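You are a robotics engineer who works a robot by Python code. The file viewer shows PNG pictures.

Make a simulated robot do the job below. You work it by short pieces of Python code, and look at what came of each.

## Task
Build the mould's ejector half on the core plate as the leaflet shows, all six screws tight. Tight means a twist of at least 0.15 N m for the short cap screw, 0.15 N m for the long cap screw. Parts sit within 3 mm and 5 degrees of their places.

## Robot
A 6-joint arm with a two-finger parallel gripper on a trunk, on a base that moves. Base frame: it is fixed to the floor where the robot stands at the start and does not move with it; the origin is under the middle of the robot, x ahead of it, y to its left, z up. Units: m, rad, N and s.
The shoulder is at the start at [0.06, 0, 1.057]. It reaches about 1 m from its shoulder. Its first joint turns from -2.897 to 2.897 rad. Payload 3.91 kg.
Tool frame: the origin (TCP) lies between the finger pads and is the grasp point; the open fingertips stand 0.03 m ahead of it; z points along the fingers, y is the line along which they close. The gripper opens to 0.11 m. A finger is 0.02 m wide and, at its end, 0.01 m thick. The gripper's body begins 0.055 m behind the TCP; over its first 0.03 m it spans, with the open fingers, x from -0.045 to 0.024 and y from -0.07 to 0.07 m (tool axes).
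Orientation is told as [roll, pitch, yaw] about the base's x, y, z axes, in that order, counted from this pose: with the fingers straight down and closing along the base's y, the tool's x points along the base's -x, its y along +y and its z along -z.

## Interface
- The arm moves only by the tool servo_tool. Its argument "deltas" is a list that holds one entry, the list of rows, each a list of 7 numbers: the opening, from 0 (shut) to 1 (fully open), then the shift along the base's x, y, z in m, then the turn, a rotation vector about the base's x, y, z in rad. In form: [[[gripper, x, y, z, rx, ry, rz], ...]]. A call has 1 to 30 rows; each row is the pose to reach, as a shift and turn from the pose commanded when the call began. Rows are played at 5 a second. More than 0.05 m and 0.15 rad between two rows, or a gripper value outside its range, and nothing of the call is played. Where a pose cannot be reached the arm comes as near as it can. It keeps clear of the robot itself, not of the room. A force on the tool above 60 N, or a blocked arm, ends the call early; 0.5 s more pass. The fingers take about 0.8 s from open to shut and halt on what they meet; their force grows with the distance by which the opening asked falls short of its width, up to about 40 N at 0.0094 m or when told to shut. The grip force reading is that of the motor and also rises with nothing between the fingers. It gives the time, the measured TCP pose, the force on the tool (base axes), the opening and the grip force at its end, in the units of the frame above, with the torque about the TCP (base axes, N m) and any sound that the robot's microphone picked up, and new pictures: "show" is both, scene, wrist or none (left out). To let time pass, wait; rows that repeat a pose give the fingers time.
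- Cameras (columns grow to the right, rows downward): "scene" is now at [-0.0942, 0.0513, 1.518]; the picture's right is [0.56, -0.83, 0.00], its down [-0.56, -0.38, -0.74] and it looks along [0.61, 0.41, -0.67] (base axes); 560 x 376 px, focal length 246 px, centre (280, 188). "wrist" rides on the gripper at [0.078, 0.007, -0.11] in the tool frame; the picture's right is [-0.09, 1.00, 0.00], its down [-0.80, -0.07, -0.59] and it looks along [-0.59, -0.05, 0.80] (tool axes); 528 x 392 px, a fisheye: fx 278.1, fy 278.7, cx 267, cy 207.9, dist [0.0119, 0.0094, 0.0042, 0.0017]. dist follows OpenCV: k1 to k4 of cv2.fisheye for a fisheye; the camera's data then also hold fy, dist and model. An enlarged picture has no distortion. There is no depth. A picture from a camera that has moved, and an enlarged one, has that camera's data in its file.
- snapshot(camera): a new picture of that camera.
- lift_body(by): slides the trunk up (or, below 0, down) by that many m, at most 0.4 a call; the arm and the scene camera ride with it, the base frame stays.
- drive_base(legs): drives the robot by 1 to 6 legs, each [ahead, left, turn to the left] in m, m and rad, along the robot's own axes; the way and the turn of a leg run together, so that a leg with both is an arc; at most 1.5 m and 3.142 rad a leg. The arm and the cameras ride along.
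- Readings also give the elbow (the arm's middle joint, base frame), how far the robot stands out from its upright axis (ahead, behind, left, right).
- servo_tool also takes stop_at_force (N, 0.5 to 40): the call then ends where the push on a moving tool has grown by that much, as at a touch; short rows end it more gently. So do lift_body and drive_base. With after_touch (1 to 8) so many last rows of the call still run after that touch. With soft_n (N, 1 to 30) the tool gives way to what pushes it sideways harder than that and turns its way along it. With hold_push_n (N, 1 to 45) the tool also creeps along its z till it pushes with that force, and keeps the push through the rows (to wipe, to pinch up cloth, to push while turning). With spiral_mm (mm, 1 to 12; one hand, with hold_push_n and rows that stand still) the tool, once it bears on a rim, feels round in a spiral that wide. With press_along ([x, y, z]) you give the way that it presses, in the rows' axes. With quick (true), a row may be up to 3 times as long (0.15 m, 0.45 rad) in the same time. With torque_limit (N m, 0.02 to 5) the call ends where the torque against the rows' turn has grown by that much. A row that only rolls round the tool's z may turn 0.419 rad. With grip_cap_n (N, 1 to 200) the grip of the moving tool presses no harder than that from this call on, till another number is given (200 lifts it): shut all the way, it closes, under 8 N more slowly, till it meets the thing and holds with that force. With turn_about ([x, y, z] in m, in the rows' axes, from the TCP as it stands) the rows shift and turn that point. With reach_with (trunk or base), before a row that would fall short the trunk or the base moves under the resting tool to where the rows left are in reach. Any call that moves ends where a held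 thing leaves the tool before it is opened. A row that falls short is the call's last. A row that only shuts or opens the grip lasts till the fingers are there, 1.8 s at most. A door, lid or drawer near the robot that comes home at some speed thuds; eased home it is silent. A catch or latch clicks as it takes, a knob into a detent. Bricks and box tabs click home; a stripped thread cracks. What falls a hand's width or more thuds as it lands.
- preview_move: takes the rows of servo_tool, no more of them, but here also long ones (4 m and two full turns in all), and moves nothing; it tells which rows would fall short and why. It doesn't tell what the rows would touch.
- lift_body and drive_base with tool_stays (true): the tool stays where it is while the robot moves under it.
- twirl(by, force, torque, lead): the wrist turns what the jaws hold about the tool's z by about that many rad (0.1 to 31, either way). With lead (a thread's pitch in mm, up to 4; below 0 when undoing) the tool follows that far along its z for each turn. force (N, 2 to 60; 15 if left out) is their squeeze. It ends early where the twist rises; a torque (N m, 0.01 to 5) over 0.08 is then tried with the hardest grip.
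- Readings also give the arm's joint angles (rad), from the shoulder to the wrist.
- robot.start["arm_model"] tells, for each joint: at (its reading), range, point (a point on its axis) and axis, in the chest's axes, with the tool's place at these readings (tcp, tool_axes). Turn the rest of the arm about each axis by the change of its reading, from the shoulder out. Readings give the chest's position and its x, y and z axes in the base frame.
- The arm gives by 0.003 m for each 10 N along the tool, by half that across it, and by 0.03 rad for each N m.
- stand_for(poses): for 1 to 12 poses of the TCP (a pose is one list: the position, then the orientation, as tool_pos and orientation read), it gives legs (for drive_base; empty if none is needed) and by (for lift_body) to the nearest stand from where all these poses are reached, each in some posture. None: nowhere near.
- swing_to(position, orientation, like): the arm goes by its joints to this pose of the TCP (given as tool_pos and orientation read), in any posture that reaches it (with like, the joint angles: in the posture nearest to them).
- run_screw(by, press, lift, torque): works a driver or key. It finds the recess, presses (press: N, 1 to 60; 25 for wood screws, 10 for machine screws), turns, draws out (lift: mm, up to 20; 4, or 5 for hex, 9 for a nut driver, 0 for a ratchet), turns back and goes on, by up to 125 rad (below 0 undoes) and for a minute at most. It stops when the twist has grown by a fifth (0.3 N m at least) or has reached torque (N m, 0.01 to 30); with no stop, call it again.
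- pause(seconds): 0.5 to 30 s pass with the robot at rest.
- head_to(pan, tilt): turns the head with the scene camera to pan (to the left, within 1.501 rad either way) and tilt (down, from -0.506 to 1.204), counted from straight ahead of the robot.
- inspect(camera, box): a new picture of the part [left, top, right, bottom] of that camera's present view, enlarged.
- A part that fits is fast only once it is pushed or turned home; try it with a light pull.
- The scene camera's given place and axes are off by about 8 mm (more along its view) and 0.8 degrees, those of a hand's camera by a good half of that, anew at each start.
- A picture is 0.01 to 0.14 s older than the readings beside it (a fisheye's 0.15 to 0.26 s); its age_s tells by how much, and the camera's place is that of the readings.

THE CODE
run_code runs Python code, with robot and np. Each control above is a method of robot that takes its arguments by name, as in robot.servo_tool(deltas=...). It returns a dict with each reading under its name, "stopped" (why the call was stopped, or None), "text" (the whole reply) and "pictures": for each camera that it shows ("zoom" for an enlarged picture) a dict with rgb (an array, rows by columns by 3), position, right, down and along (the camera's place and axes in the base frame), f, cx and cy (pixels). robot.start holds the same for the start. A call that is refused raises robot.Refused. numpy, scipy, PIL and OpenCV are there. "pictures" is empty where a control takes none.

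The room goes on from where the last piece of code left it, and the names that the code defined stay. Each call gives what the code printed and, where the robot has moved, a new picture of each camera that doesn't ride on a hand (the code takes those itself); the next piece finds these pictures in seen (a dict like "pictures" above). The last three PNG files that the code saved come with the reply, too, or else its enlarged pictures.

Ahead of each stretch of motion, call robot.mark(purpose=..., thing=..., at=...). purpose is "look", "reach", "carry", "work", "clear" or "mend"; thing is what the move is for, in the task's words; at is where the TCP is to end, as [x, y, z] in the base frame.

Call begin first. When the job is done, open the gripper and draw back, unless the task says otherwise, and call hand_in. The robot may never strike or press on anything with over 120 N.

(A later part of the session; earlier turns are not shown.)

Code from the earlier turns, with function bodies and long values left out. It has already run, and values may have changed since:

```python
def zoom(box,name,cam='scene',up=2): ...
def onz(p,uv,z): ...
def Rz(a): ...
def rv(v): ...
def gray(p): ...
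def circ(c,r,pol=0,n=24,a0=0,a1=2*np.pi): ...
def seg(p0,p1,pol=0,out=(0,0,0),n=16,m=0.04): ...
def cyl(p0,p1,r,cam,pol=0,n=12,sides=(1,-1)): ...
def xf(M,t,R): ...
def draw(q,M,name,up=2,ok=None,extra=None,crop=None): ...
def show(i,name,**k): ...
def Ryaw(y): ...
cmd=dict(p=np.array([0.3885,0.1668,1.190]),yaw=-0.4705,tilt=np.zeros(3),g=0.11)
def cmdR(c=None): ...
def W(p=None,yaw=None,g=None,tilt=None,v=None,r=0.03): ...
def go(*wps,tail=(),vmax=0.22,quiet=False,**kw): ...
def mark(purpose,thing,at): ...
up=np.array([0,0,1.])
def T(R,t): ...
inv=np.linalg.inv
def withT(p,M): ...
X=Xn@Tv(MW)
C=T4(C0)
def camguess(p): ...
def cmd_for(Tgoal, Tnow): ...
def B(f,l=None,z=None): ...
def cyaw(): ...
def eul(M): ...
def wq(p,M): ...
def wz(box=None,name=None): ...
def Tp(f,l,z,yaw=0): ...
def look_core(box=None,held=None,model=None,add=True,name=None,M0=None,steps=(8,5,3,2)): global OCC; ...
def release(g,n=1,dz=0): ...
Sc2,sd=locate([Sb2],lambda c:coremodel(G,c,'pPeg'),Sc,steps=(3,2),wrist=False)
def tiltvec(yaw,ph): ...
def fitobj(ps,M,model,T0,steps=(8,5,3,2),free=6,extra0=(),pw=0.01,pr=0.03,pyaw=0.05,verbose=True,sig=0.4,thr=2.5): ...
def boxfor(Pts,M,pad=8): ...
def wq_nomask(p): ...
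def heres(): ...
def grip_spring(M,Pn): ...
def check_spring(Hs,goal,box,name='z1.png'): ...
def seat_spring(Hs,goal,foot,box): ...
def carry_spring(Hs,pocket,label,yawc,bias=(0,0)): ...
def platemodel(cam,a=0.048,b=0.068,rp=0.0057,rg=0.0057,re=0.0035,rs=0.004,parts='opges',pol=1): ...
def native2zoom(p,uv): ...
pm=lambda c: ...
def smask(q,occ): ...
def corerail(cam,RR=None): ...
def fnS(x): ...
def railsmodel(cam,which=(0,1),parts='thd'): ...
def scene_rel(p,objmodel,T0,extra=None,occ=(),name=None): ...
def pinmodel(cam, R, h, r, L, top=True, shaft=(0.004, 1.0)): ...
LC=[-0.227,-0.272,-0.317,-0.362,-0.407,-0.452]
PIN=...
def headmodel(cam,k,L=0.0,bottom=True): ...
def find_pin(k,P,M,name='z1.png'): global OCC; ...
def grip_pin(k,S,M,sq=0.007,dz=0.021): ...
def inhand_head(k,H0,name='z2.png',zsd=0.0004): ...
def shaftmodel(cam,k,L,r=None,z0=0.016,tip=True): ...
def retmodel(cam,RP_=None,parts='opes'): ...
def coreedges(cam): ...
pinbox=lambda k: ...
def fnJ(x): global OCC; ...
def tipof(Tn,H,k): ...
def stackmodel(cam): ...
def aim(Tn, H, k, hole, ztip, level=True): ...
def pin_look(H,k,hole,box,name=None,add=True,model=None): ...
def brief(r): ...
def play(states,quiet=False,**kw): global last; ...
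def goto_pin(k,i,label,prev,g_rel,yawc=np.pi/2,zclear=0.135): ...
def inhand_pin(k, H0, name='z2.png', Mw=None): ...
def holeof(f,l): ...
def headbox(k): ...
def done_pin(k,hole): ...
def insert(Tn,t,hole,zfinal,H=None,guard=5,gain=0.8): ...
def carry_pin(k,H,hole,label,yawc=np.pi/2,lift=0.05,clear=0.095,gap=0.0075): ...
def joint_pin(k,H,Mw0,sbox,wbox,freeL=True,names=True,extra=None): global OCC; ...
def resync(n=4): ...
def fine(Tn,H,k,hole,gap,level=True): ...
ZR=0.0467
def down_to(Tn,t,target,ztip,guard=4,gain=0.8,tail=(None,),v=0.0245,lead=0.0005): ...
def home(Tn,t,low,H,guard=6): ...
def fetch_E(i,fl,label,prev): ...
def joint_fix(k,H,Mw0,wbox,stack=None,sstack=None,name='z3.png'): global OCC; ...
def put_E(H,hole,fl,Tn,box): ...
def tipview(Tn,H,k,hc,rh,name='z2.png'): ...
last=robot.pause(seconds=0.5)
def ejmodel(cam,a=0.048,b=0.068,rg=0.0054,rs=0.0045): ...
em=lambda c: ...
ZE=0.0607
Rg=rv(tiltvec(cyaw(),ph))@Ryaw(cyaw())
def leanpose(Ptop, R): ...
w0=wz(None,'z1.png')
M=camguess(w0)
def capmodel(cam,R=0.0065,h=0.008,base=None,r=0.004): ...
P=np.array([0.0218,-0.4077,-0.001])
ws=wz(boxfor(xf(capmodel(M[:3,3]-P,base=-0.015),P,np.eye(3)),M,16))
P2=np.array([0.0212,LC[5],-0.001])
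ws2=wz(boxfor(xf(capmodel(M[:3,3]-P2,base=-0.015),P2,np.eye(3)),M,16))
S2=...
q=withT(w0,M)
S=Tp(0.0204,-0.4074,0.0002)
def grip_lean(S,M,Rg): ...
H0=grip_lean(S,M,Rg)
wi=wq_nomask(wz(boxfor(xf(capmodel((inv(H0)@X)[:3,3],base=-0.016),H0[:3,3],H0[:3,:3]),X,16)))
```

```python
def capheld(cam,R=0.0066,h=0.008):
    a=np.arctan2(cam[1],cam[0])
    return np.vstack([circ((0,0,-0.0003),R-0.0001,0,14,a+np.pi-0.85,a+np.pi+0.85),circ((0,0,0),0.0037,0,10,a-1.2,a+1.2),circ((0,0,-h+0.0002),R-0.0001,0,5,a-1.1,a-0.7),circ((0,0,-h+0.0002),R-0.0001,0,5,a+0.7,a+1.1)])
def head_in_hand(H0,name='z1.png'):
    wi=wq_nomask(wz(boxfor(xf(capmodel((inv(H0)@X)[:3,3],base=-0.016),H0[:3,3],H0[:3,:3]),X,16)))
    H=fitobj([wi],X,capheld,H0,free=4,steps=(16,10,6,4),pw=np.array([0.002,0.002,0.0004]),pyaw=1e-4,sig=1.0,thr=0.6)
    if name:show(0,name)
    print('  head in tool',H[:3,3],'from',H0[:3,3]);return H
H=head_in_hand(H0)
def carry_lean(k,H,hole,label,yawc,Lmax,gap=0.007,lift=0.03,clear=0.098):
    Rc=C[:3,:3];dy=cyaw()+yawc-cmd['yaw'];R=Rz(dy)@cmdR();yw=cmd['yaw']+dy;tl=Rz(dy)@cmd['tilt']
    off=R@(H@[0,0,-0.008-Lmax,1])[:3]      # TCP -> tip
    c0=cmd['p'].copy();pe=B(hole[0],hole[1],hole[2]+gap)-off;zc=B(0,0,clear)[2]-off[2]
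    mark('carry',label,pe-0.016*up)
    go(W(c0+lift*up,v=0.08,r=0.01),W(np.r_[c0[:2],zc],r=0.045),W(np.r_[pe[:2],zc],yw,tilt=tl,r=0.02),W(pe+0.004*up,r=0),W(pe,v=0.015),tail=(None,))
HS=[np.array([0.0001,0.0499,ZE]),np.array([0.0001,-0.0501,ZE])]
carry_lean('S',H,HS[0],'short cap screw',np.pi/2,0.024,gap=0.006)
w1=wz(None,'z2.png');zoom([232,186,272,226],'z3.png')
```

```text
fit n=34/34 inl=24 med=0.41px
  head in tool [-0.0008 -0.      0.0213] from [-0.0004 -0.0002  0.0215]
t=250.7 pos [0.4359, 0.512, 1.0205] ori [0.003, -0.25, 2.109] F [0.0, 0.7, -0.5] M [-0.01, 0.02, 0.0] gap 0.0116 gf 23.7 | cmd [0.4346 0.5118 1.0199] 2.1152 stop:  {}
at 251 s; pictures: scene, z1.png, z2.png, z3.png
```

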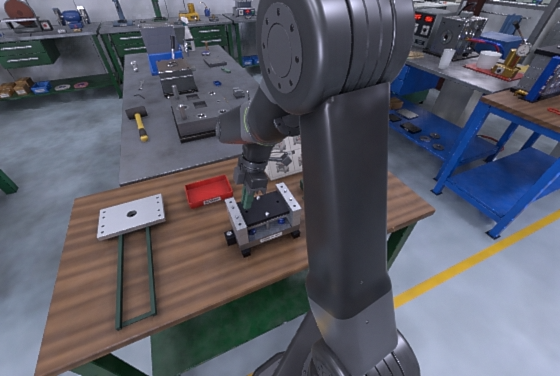

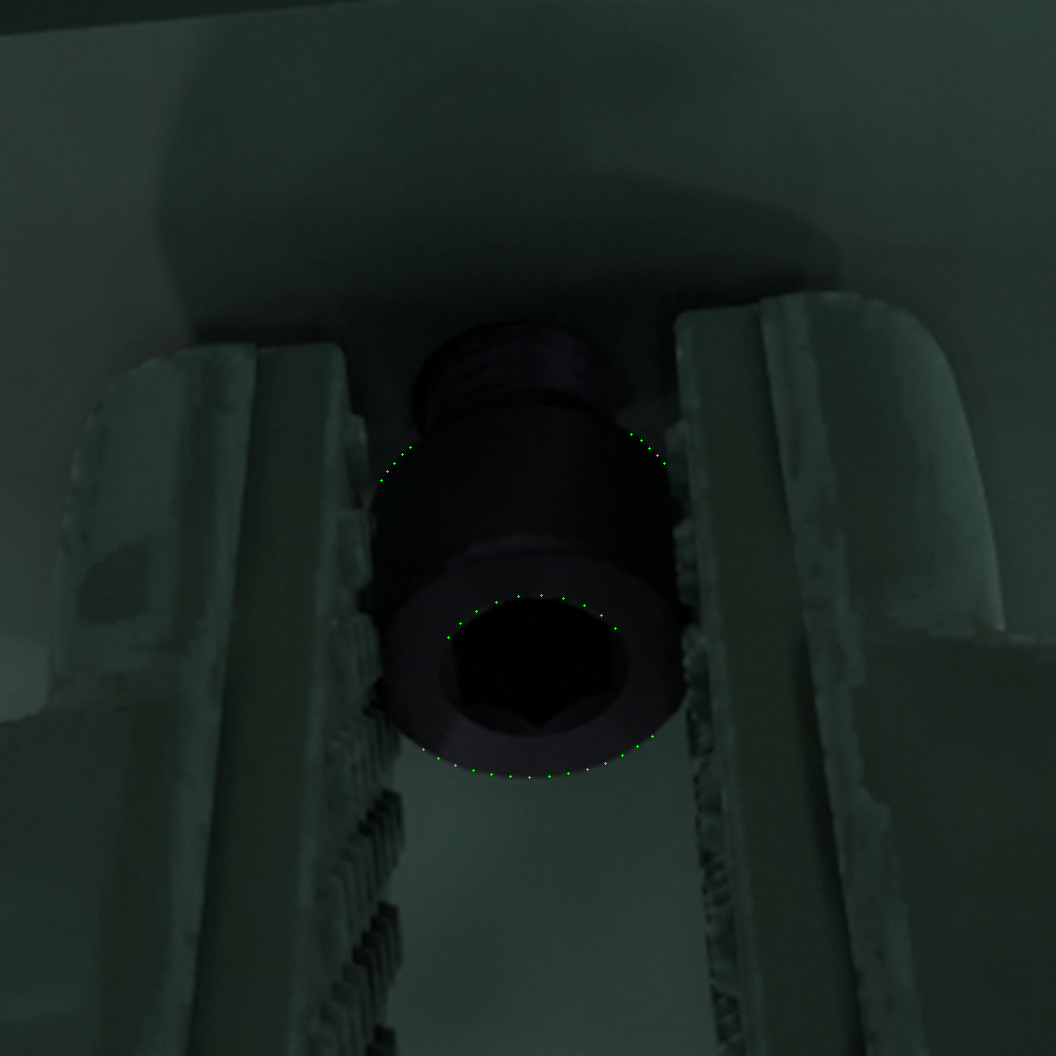

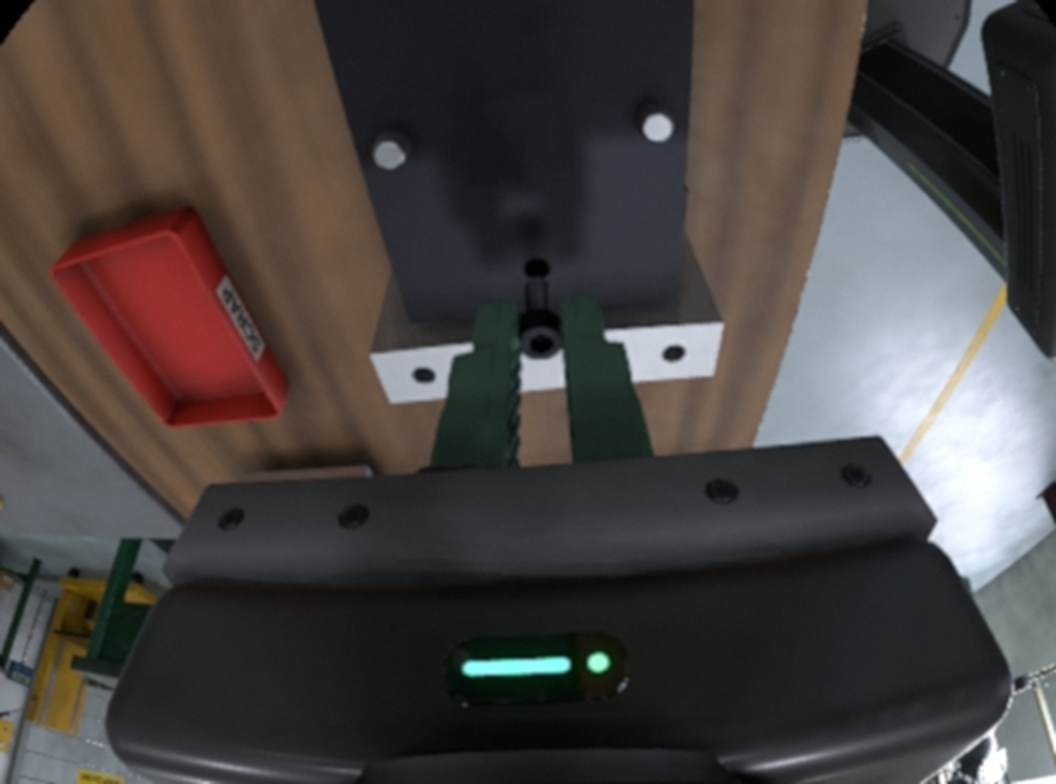

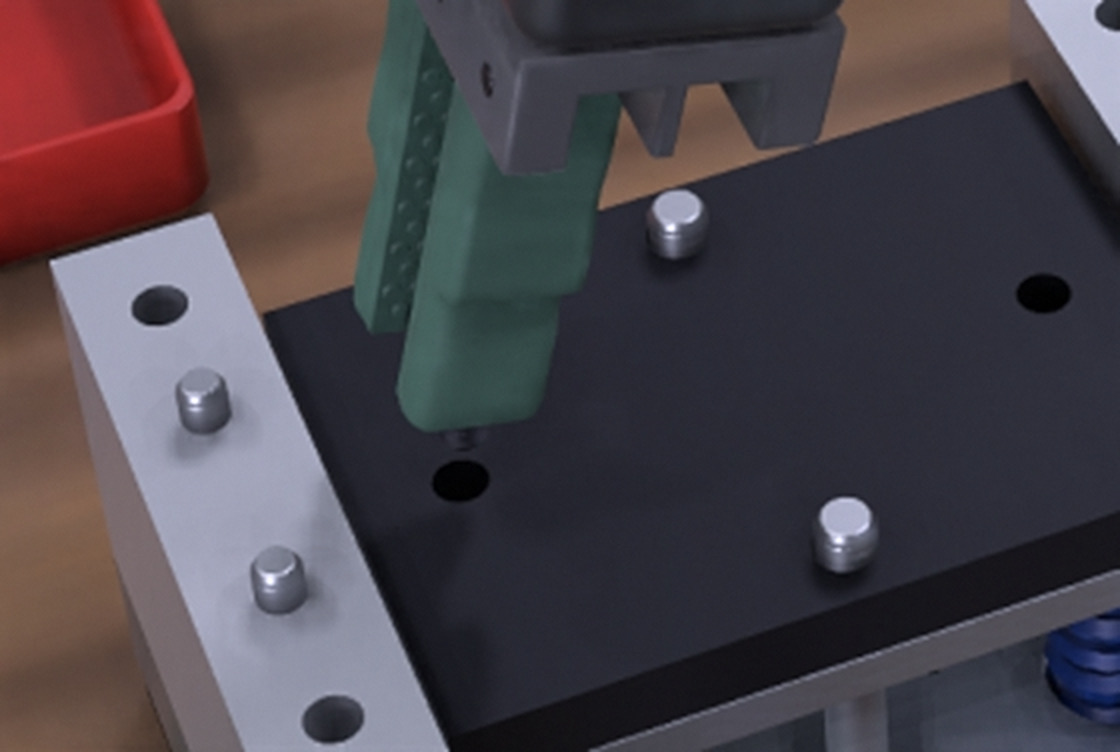

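```python
def blackmodel(cam):
    o=[seg((s*0.0481,-0.055,ZE),(s*0.0481,0.055,ZE),0,(s,0,0),20) for s in (1,-1)]
    o+=[circ(h,0.0044,0,16) for h in HS]+[circ((s*0.037,0,0.068),0.0039,0,14) for s in (1,-1)]
    return np.vstack(o)
def stack2(cam): return np.vstack([blackmodel(cam),railsmodel(cam,parts='th')])
M,Tn=look_core([150,20,390,215],(H,pinbox('S')),model=stack2,steps=(10,6,3,2),name='z1.png',add=False)
t=tipof(Tn,H,'S');print((t-HS[0])*1e3,(Tn@H)[:2,2])
def bright(q,g=0.5):
    q=dict(q);a=np.asarray(q['rgb']).astype(float);q['rgb']=(255*(a/255)**g).clip(0,255);return q
Wt=wz([248,120,290,186]);P_=Tn@H
draw(bright(withT(Wt,M)),circ(HS[0],0.0044,n=30),'z2.png',extra=xf(np.vstack([shaftmodel((inv(P_)@M)[:3,3],'S',0.020),capheld((inv(P_)@M)[:3,3])]),P_[:3,3],P_[:3,:3]))
St=zoom([240,203,258,217],'t.png')
draw(bright(withT(St,Sc2)),circ(HS[0],0.0044,n=30),'z3.png',extra=xf(shaftmodel((inv(P_)@Sc2)[:3,3],'S',0.020),P_[:3,3],P_[:3,:3]))
```

```text
fit n=146/340 inl=133 med=0.23px
  tool in core [ 0.0004  0.0426  0.1196  0.0025 -0.2472  1.5603] sd 0.00018 vs readings [-0.001  -0.0008  0.0002]
[ 0.3664 -1.3581 10.4659] [-0.0005  0.0008]
at 251 s; pictures: z2.png, t.png, z3.png
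```

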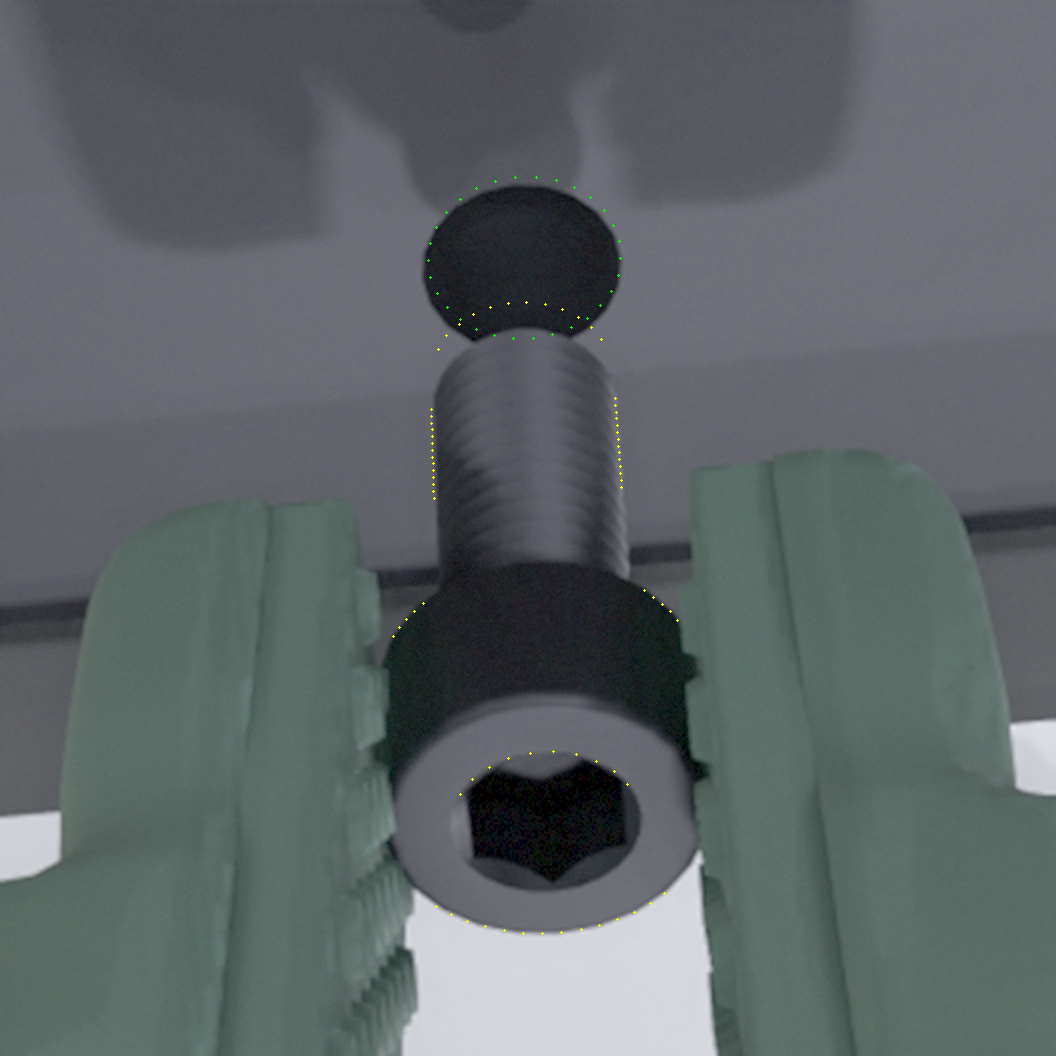

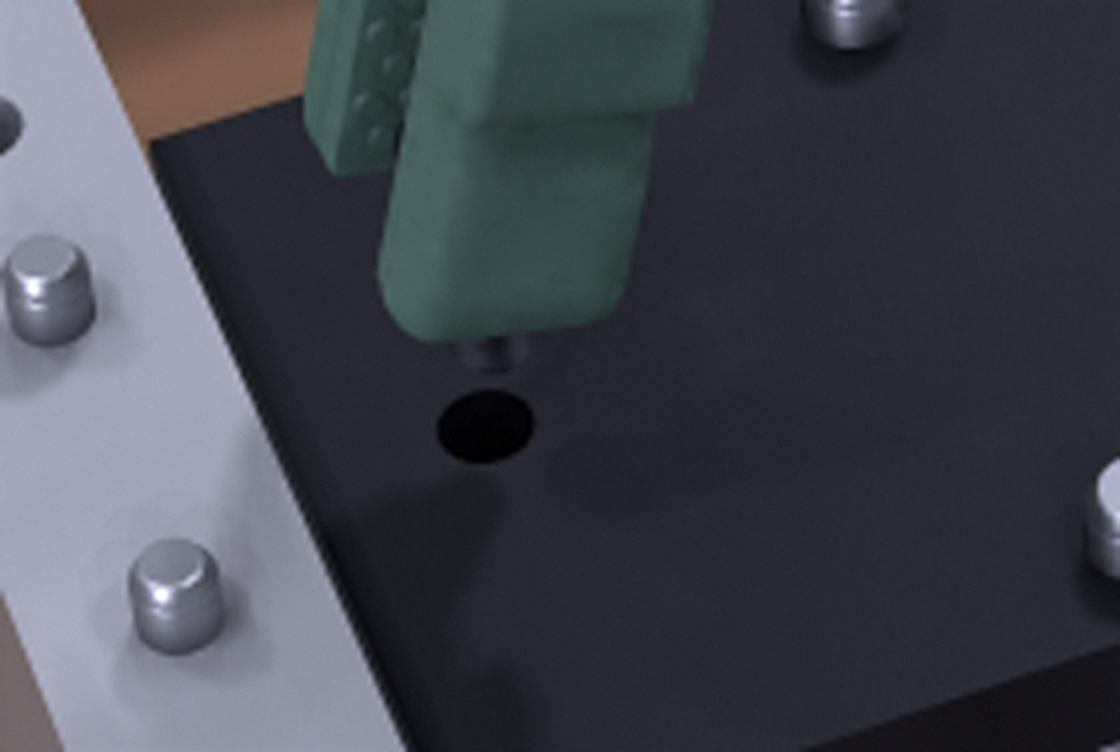

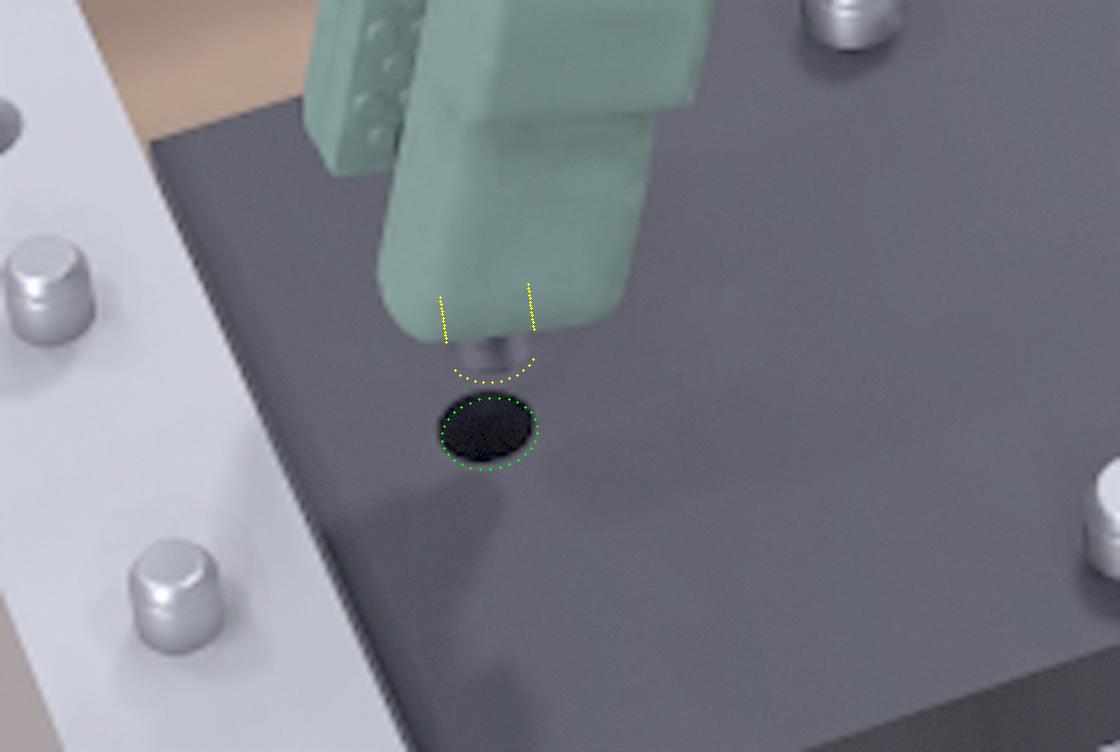

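```python
HS[0]=np.array([0.0002,0.0504,ZE]);HS[1]=np.array([0.0002,-0.0496,ZE])
t_=t+np.array([-0.00015,0,0])
r=down_to(Tn,t_,HS[0],ZE-0.004,guard=5,gain=0.9)
M,Tn=look_core([150,20,390,215],(H,pinbox('S')),model=stack2,steps=(10,6,3,2),name='z1.png',add=False)
t=tipof(Tn,H,'S');print((t-HS[0])*1e3,(Tn@H)[:2,2])
Wt=wz([248,120,290,186]);P_=Tn@H
draw(bright(withT(Wt,M)),circ(HS[0],0.0044,n=30),'z2.png',extra=xf(np.vstack([shaftmodel((inv(P_)@M)[:3,3],'S',0.020),capheld((inv(P_)@M)[:3,3])]),P_[:3,3],P_[:3,:3]))
```

```text
t=252.3 pos [0.4327, 0.5127, 1.0048] ori [0.004, -0.25, 2.109] F [-0.9, 0.2, 0.1] M [0.01, 0.03, 0.01] gap 0.0116 gf 23.2 | cmd [0.4336 0.5132 1.0054] 2.1152 stop:  {}
  fit n=144/340 inl=135 med=0.22px
  tool in core [-0.0006  0.0441  0.1035  0.003  -0.2475  1.5602] sd 0.00014 vs readings [ 0.0003 -0.0011 -0.0002]
[-0.71   -0.3378 -5.6352] [-0.      0.0005]
at 252 s; pictures: scene, z1.png, z2.png
```

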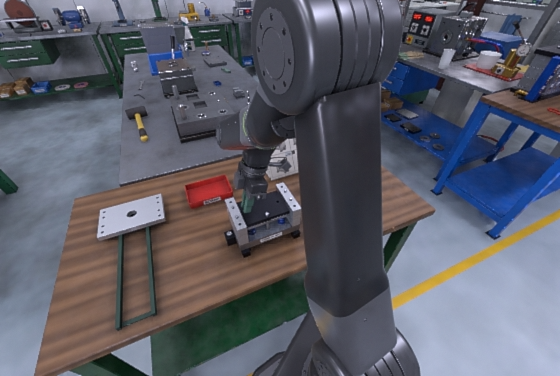

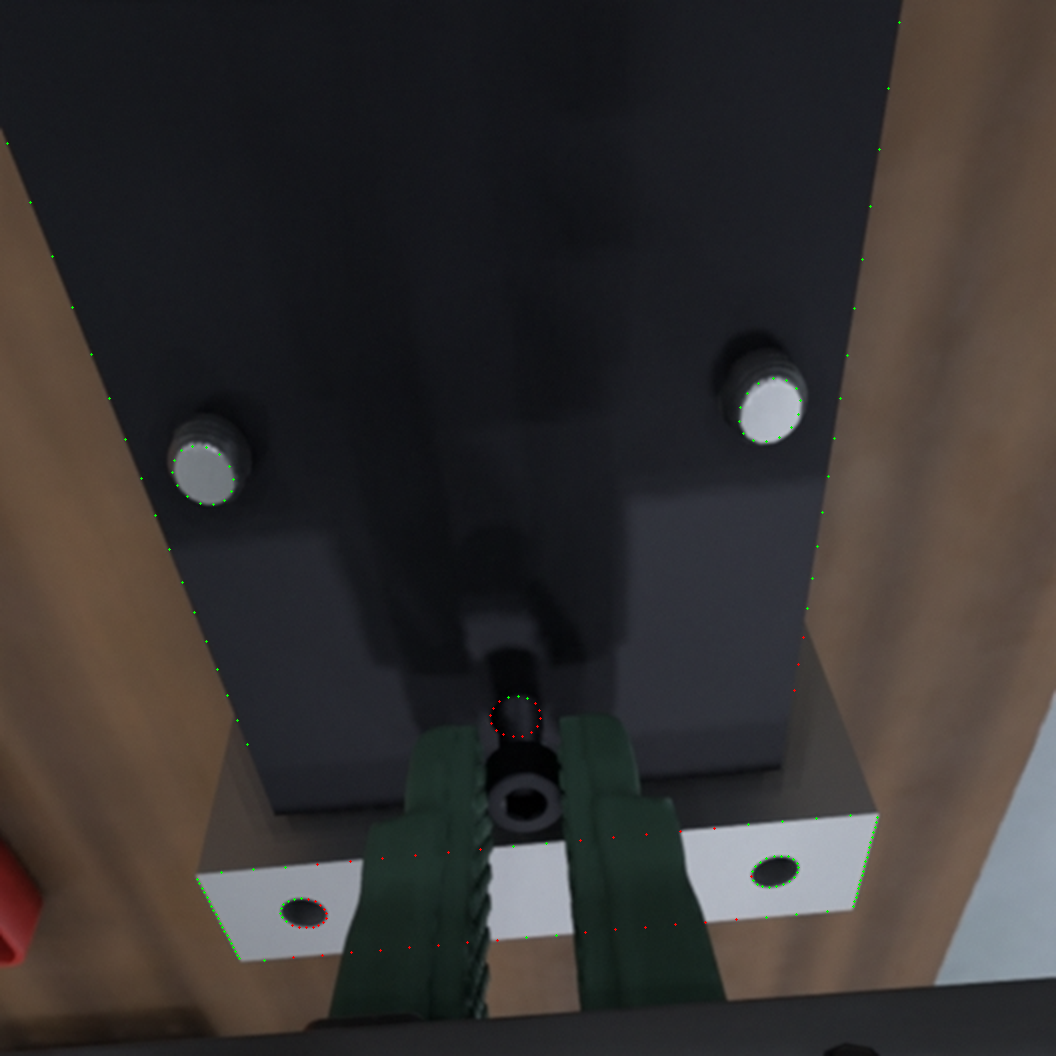

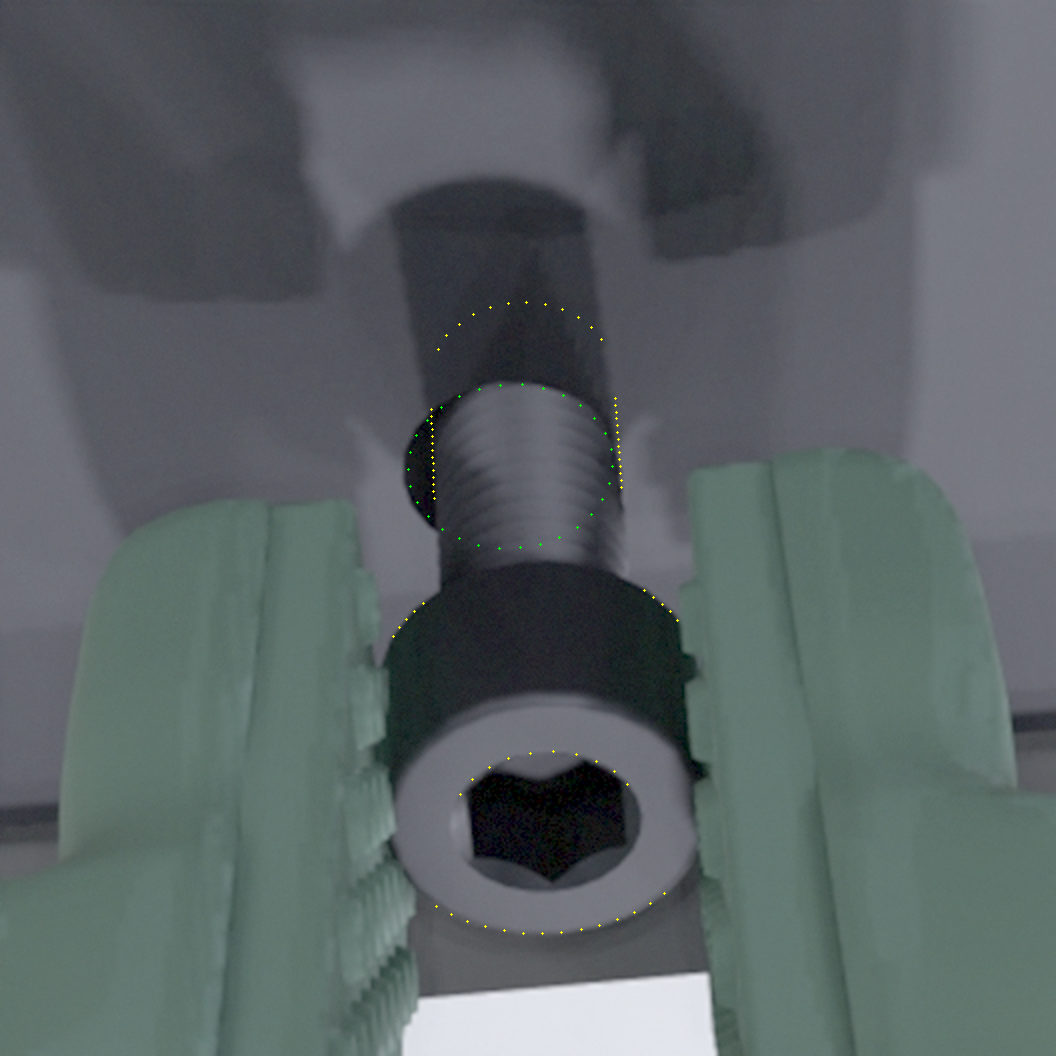

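```python
t_=t+np.array([-0.00015,0,0])
r=down_to(Tn,t_,HS[0],ZR+0.0003,guard=4,gain=0.9,v=0.02)
M,Tn=look_core([150,20,390,215],(H,pinbox('S')),model=stack2,steps=(10,6,3,2),add=False)
t=tipof(Tn,H,'S');print((t-HS[0])*1e3,t[2],(Tn@H)[:2,2])
Wt=wz([248,120,290,186]);P_=Tn@H
draw(bright(withT(Wt,M)),circ(HS[0],0.0044,n=30),'z2.png',extra=xf(np.vstack([capheld((inv(P_)@M)[:3,3])]),P_[:3,3],P_[:3,:3]))
zoom([232,186,272,226],'z3.png');
```

```text
t=253.5 pos [0.4355, 0.512, 0.9966] ori [0.004, -0.25, 2.109] F [-1.9, -1.3, -0.9] M [0.0, 0.02, 0.04] gap 0.0116 gf 23.4 | cmd [0.4341 0.5139 0.9973] 2.1152 stop:  {}
  fit n=127/340 inl=121 med=0.26px
  tool in core [ 0.0004  0.0442  0.0958  0.0041 -0.248   1.5596] sd 0.00014 vs readings [-0.0005 -0.     -0.0005]
[  0.1717  -0.1638 -13.3306] 0.04736942298307997 [ 0.0011 -0.    ]
at 254 s; pictures: scene, z2.png, z3.png
```

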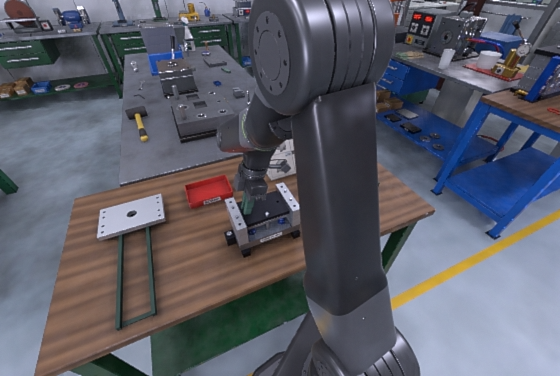

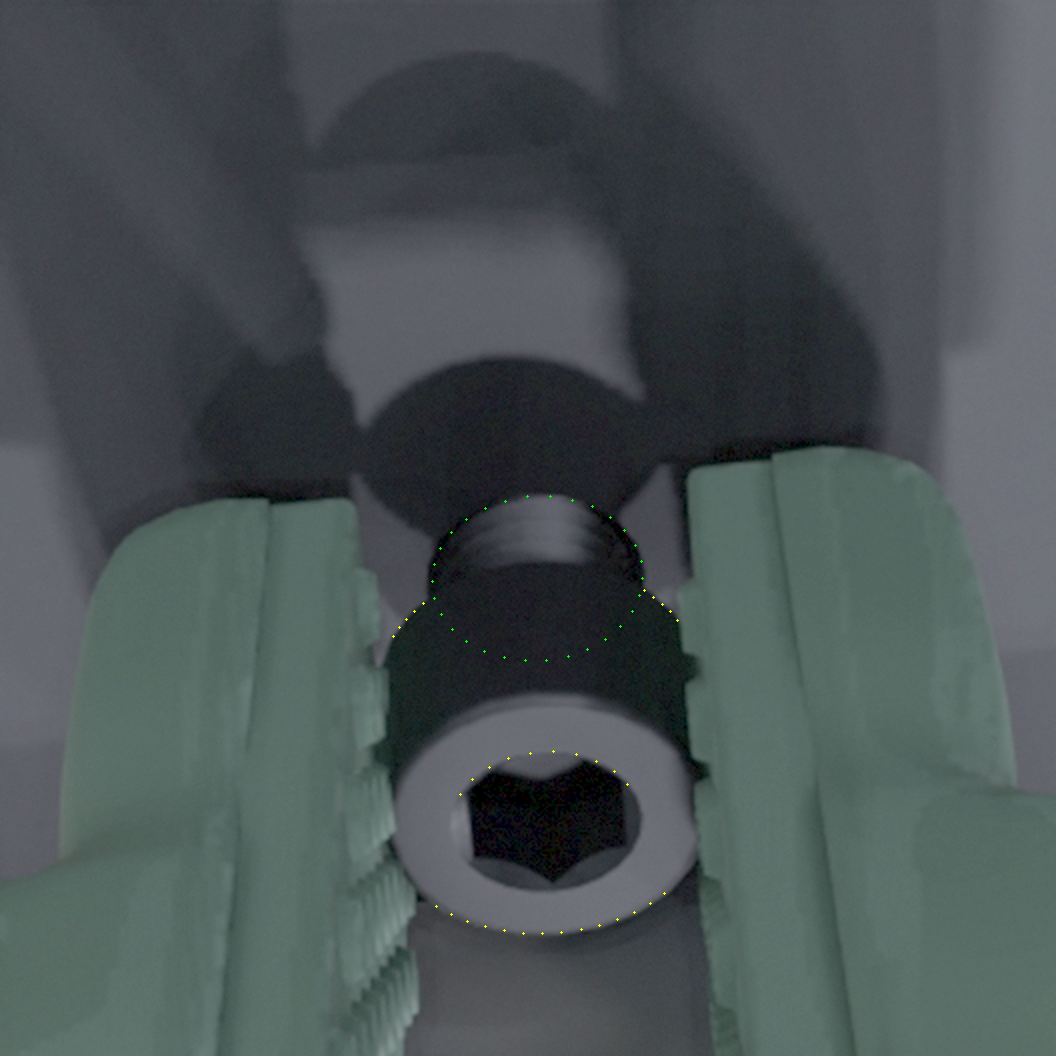

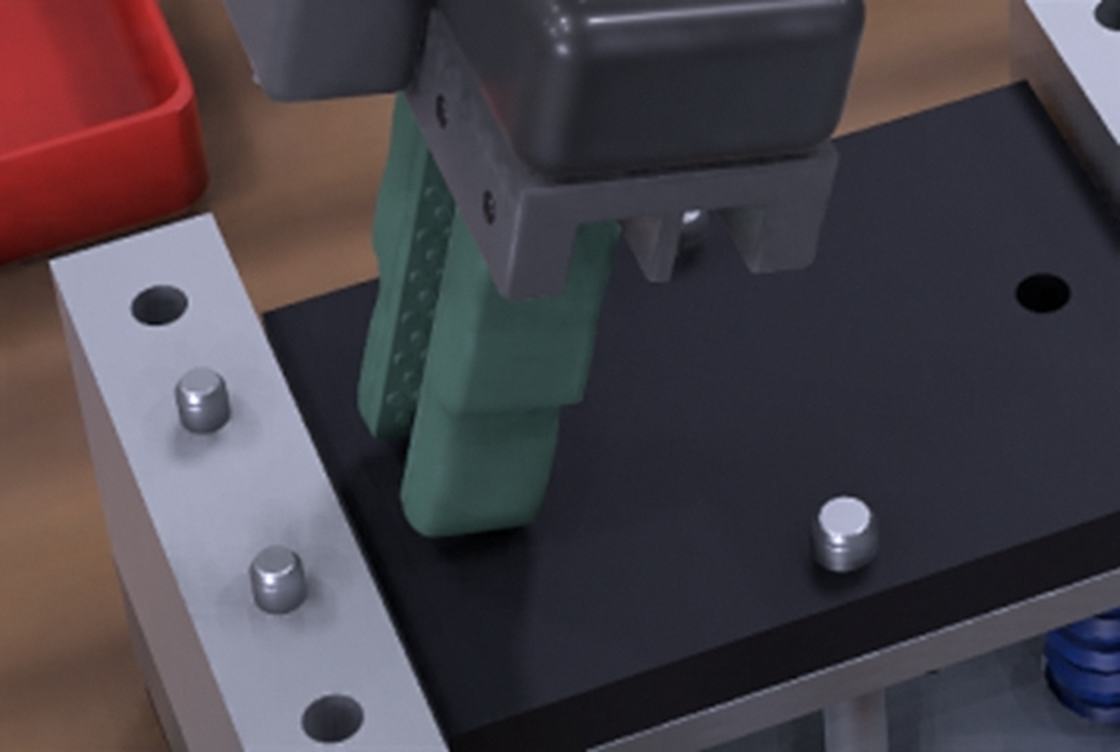

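```python
c0=(inv(C)@np.r_[cmd['p'],1])[:3]
mark('clear','short cap screw',B(c0[0],c0[1]-0.008,0.135));release(0.022)
P=np.array([0.0204,-0.4526,0.0002]);ph=np.radians(14);tl0=tiltvec(cyaw(),ph);Rg=rv(tl0)@Ryaw(cyaw());pg=leanpose(B(P),Rg)
mark('reach','short cap screw',pg)
ph_=pg-0.027*Rg[:,2];pz=pg-0.116*Rg[:,2]
print((inv(C)@np.r_[pz,1]))
go(W(B(c0[0],c0[1]-0.006,0.140),r=0.022),W(pz+0.004*up+C[:3,1]*0.008,cyaw(),0.029,tl0,r=0.03),W(ph_),tail=(None,None))
w0=wz(None);M=camguess(w0);OCC=[]
ws=wz(boxfor(xf(capmodel(M[:3,3]-P,base=-0.016),P,np.eye(3)),M,20))
S=fitobj([ws],M,lambda c:capmodel(c,0.0066,base=-0.0162),T(np.eye(3),P),steps=(28,16,10,6,4),pw=np.array([0.004,0.004,0.0002]),pr=0.01,pyaw=1e-4,sig=1.0,thr=0.6)
show(0,'z1.png');print(eul(S))
zoom([340,130,390,180],'z2.png');zoom([232,186,272,226],'z3.png');
```

```text
[-0.0138 -0.4526  0.1335  1.    ]
t=258.9 pos [0.6991, 0.0898, 0.9471] ori [0.008, -0.237, 0.536] F [-1.2, 0.5, -0.3] M [-0.02, -0.01, 0.0] gap 0.029 gf 0.1 | cmd [0.6986 0.0915 0.9479] 0.5444 stop:  {'mean force': [0.15, 0.02, 0.12]}
  fit n=63/64 inl=42 med=0.57px
[ 0.0203 -0.452   0.0003 -0.     -0.0204  0.    ]
at 259 s; pictures: scene, z1.png, z2.png, z3.png
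```

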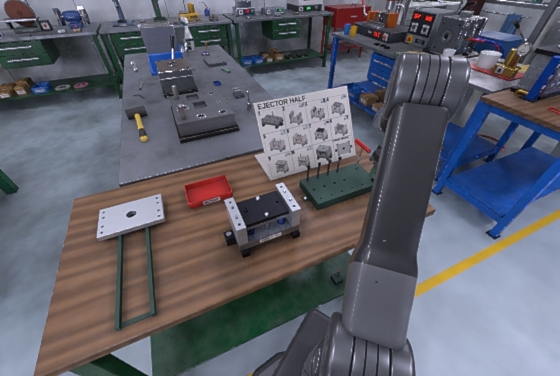

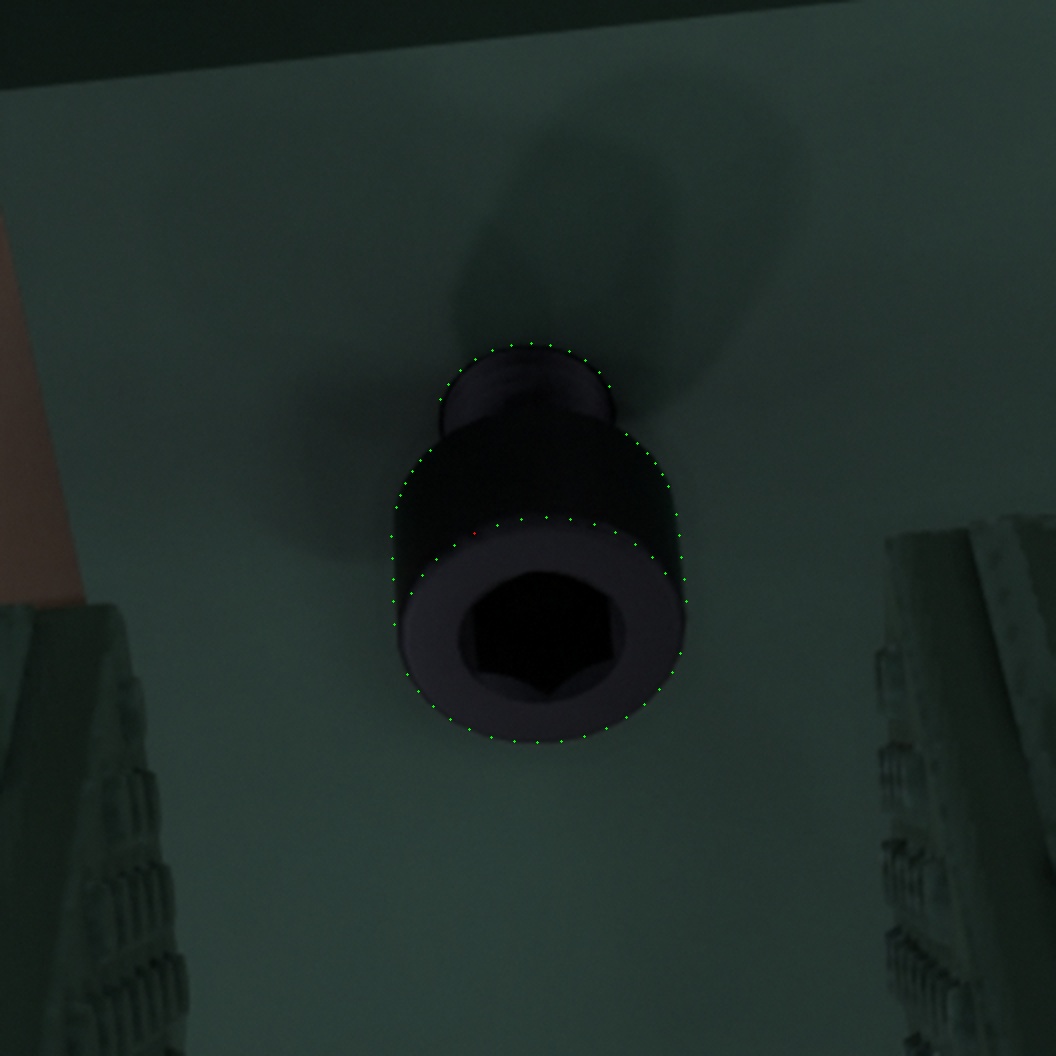

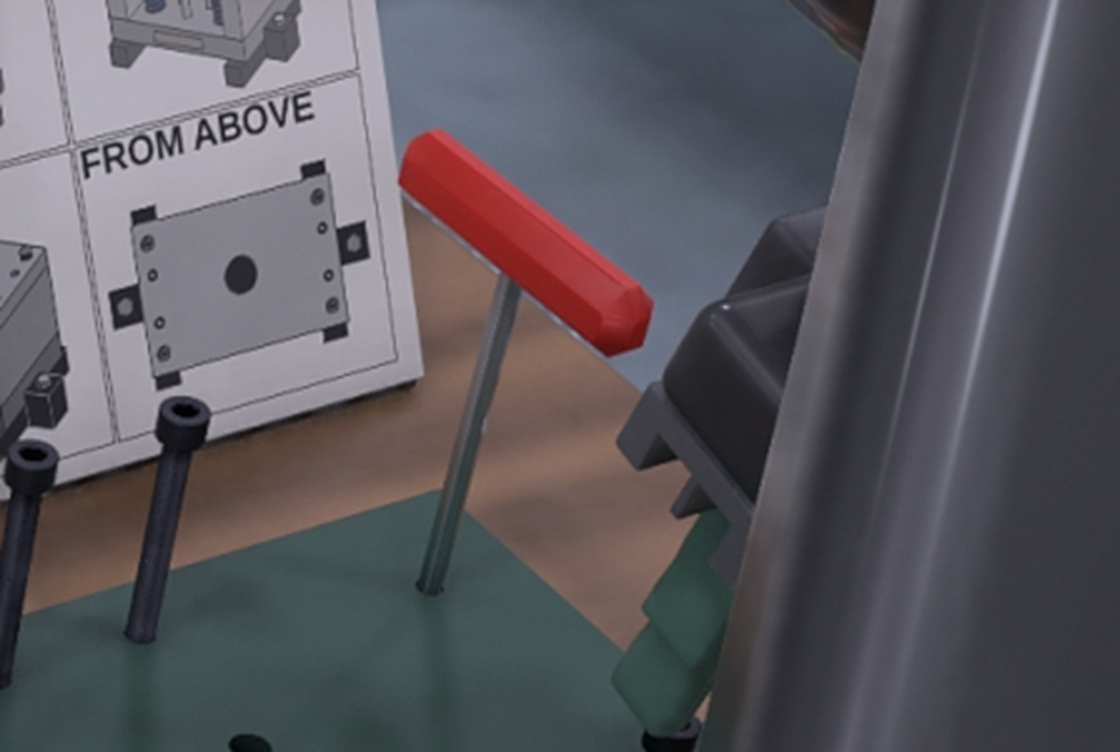

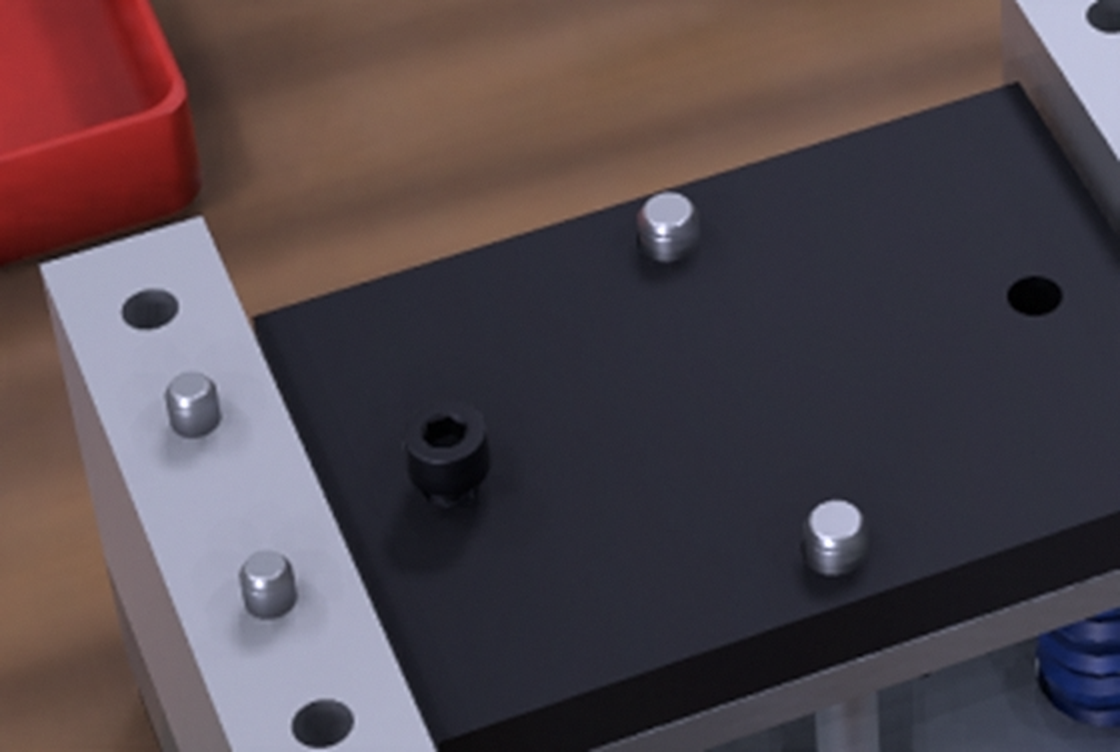

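```python
Skey=zoom([345,132,385,176],'t.png');gray(Skey);Srack=zoom([290,130,390,215],'t.png');gray(Srack);Smould=zoom([218,176,308,256],'t.png');gray(Smould)
S=Tp(*S[:3,3])
H0=grip_lean(S,M,Rg);H=head_in_hand(H0,None)
carry_lean('S',H,HS[1],'short cap screw',np.pi/2,0.020,gap=0.008)
M,Tn=look_core([150,20,390,215],(H,pinbox('S')),model=stack2,steps=(10,6,3,2),name='z1.png',add=False)
t=tipof(Tn,H,'S');print((t-HS[1])*1e3,(Tn@H)[:2,2])
Wt=wz([248,120,290,186]);P_=Tn@H
St=zoom([270,192,288,206],'t.png')
draw(bright(withT(Wt,M)),circ(HS[1],0.0044,n=30),'z2.png',extra=xf(np.vstack([shaftmodel((inv(P_)@M)[:3,3],'S',0.020),capheld((inv(P_)@M)[:3,3])]),P_[:3,3],P_[:3,:3]))
draw(bright(withT(St,Sc2)),circ(HS[1],0.0044,n=30),'z3.png',extra=xf(shaftmodel((inv(P_)@Sc2)[:3,3],'S',0.020),P_[:3,3],P_[:3,:3]))
show(0,'z1.png')
```

```text
t=260.7 pos [0.7052, 0.0955, 0.9223] ori [0.001, -0.244, 0.546] F [-0.7, -0.5, -0.3] M [0.02, 0.0, -0.03] gap 0.0119 gf 24.7 | cmd [0.704  0.0964 0.9224] 0.552 stop:  {'mean force': [-0.52, 0.32, 0.08]}
  fit n=34/34 inl=19 med=0.66px
  head in tool [ 0.0003 -0.0001  0.022 ] from [0.0002 0.0006 0.0225]
t=265.1 pos [0.4863, 0.4273, 1.0181] ori [0.002, -0.246, 2.105] F [0.2, 0.1, 0.7] M [0.0, 0.01, -0.02] gap 0.0119 gf 24.7 | cmd [0.4858 0.4276 1.0188] 2.1152 stop:  {}
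  fit n=145/340 inl=143 med=0.14px
  tool in core [ 0.     -0.0565  0.1177  0.0068 -0.249   1.5618] sd 0.00027 vs readings [ 0.0006 -0.0016 -0.0005]
[-0.4019 -1.6108  7.6316] [ 0.0062 -0.0046]
at 265 s; pictures: scene, z2.png, z3.png, z1.png
```

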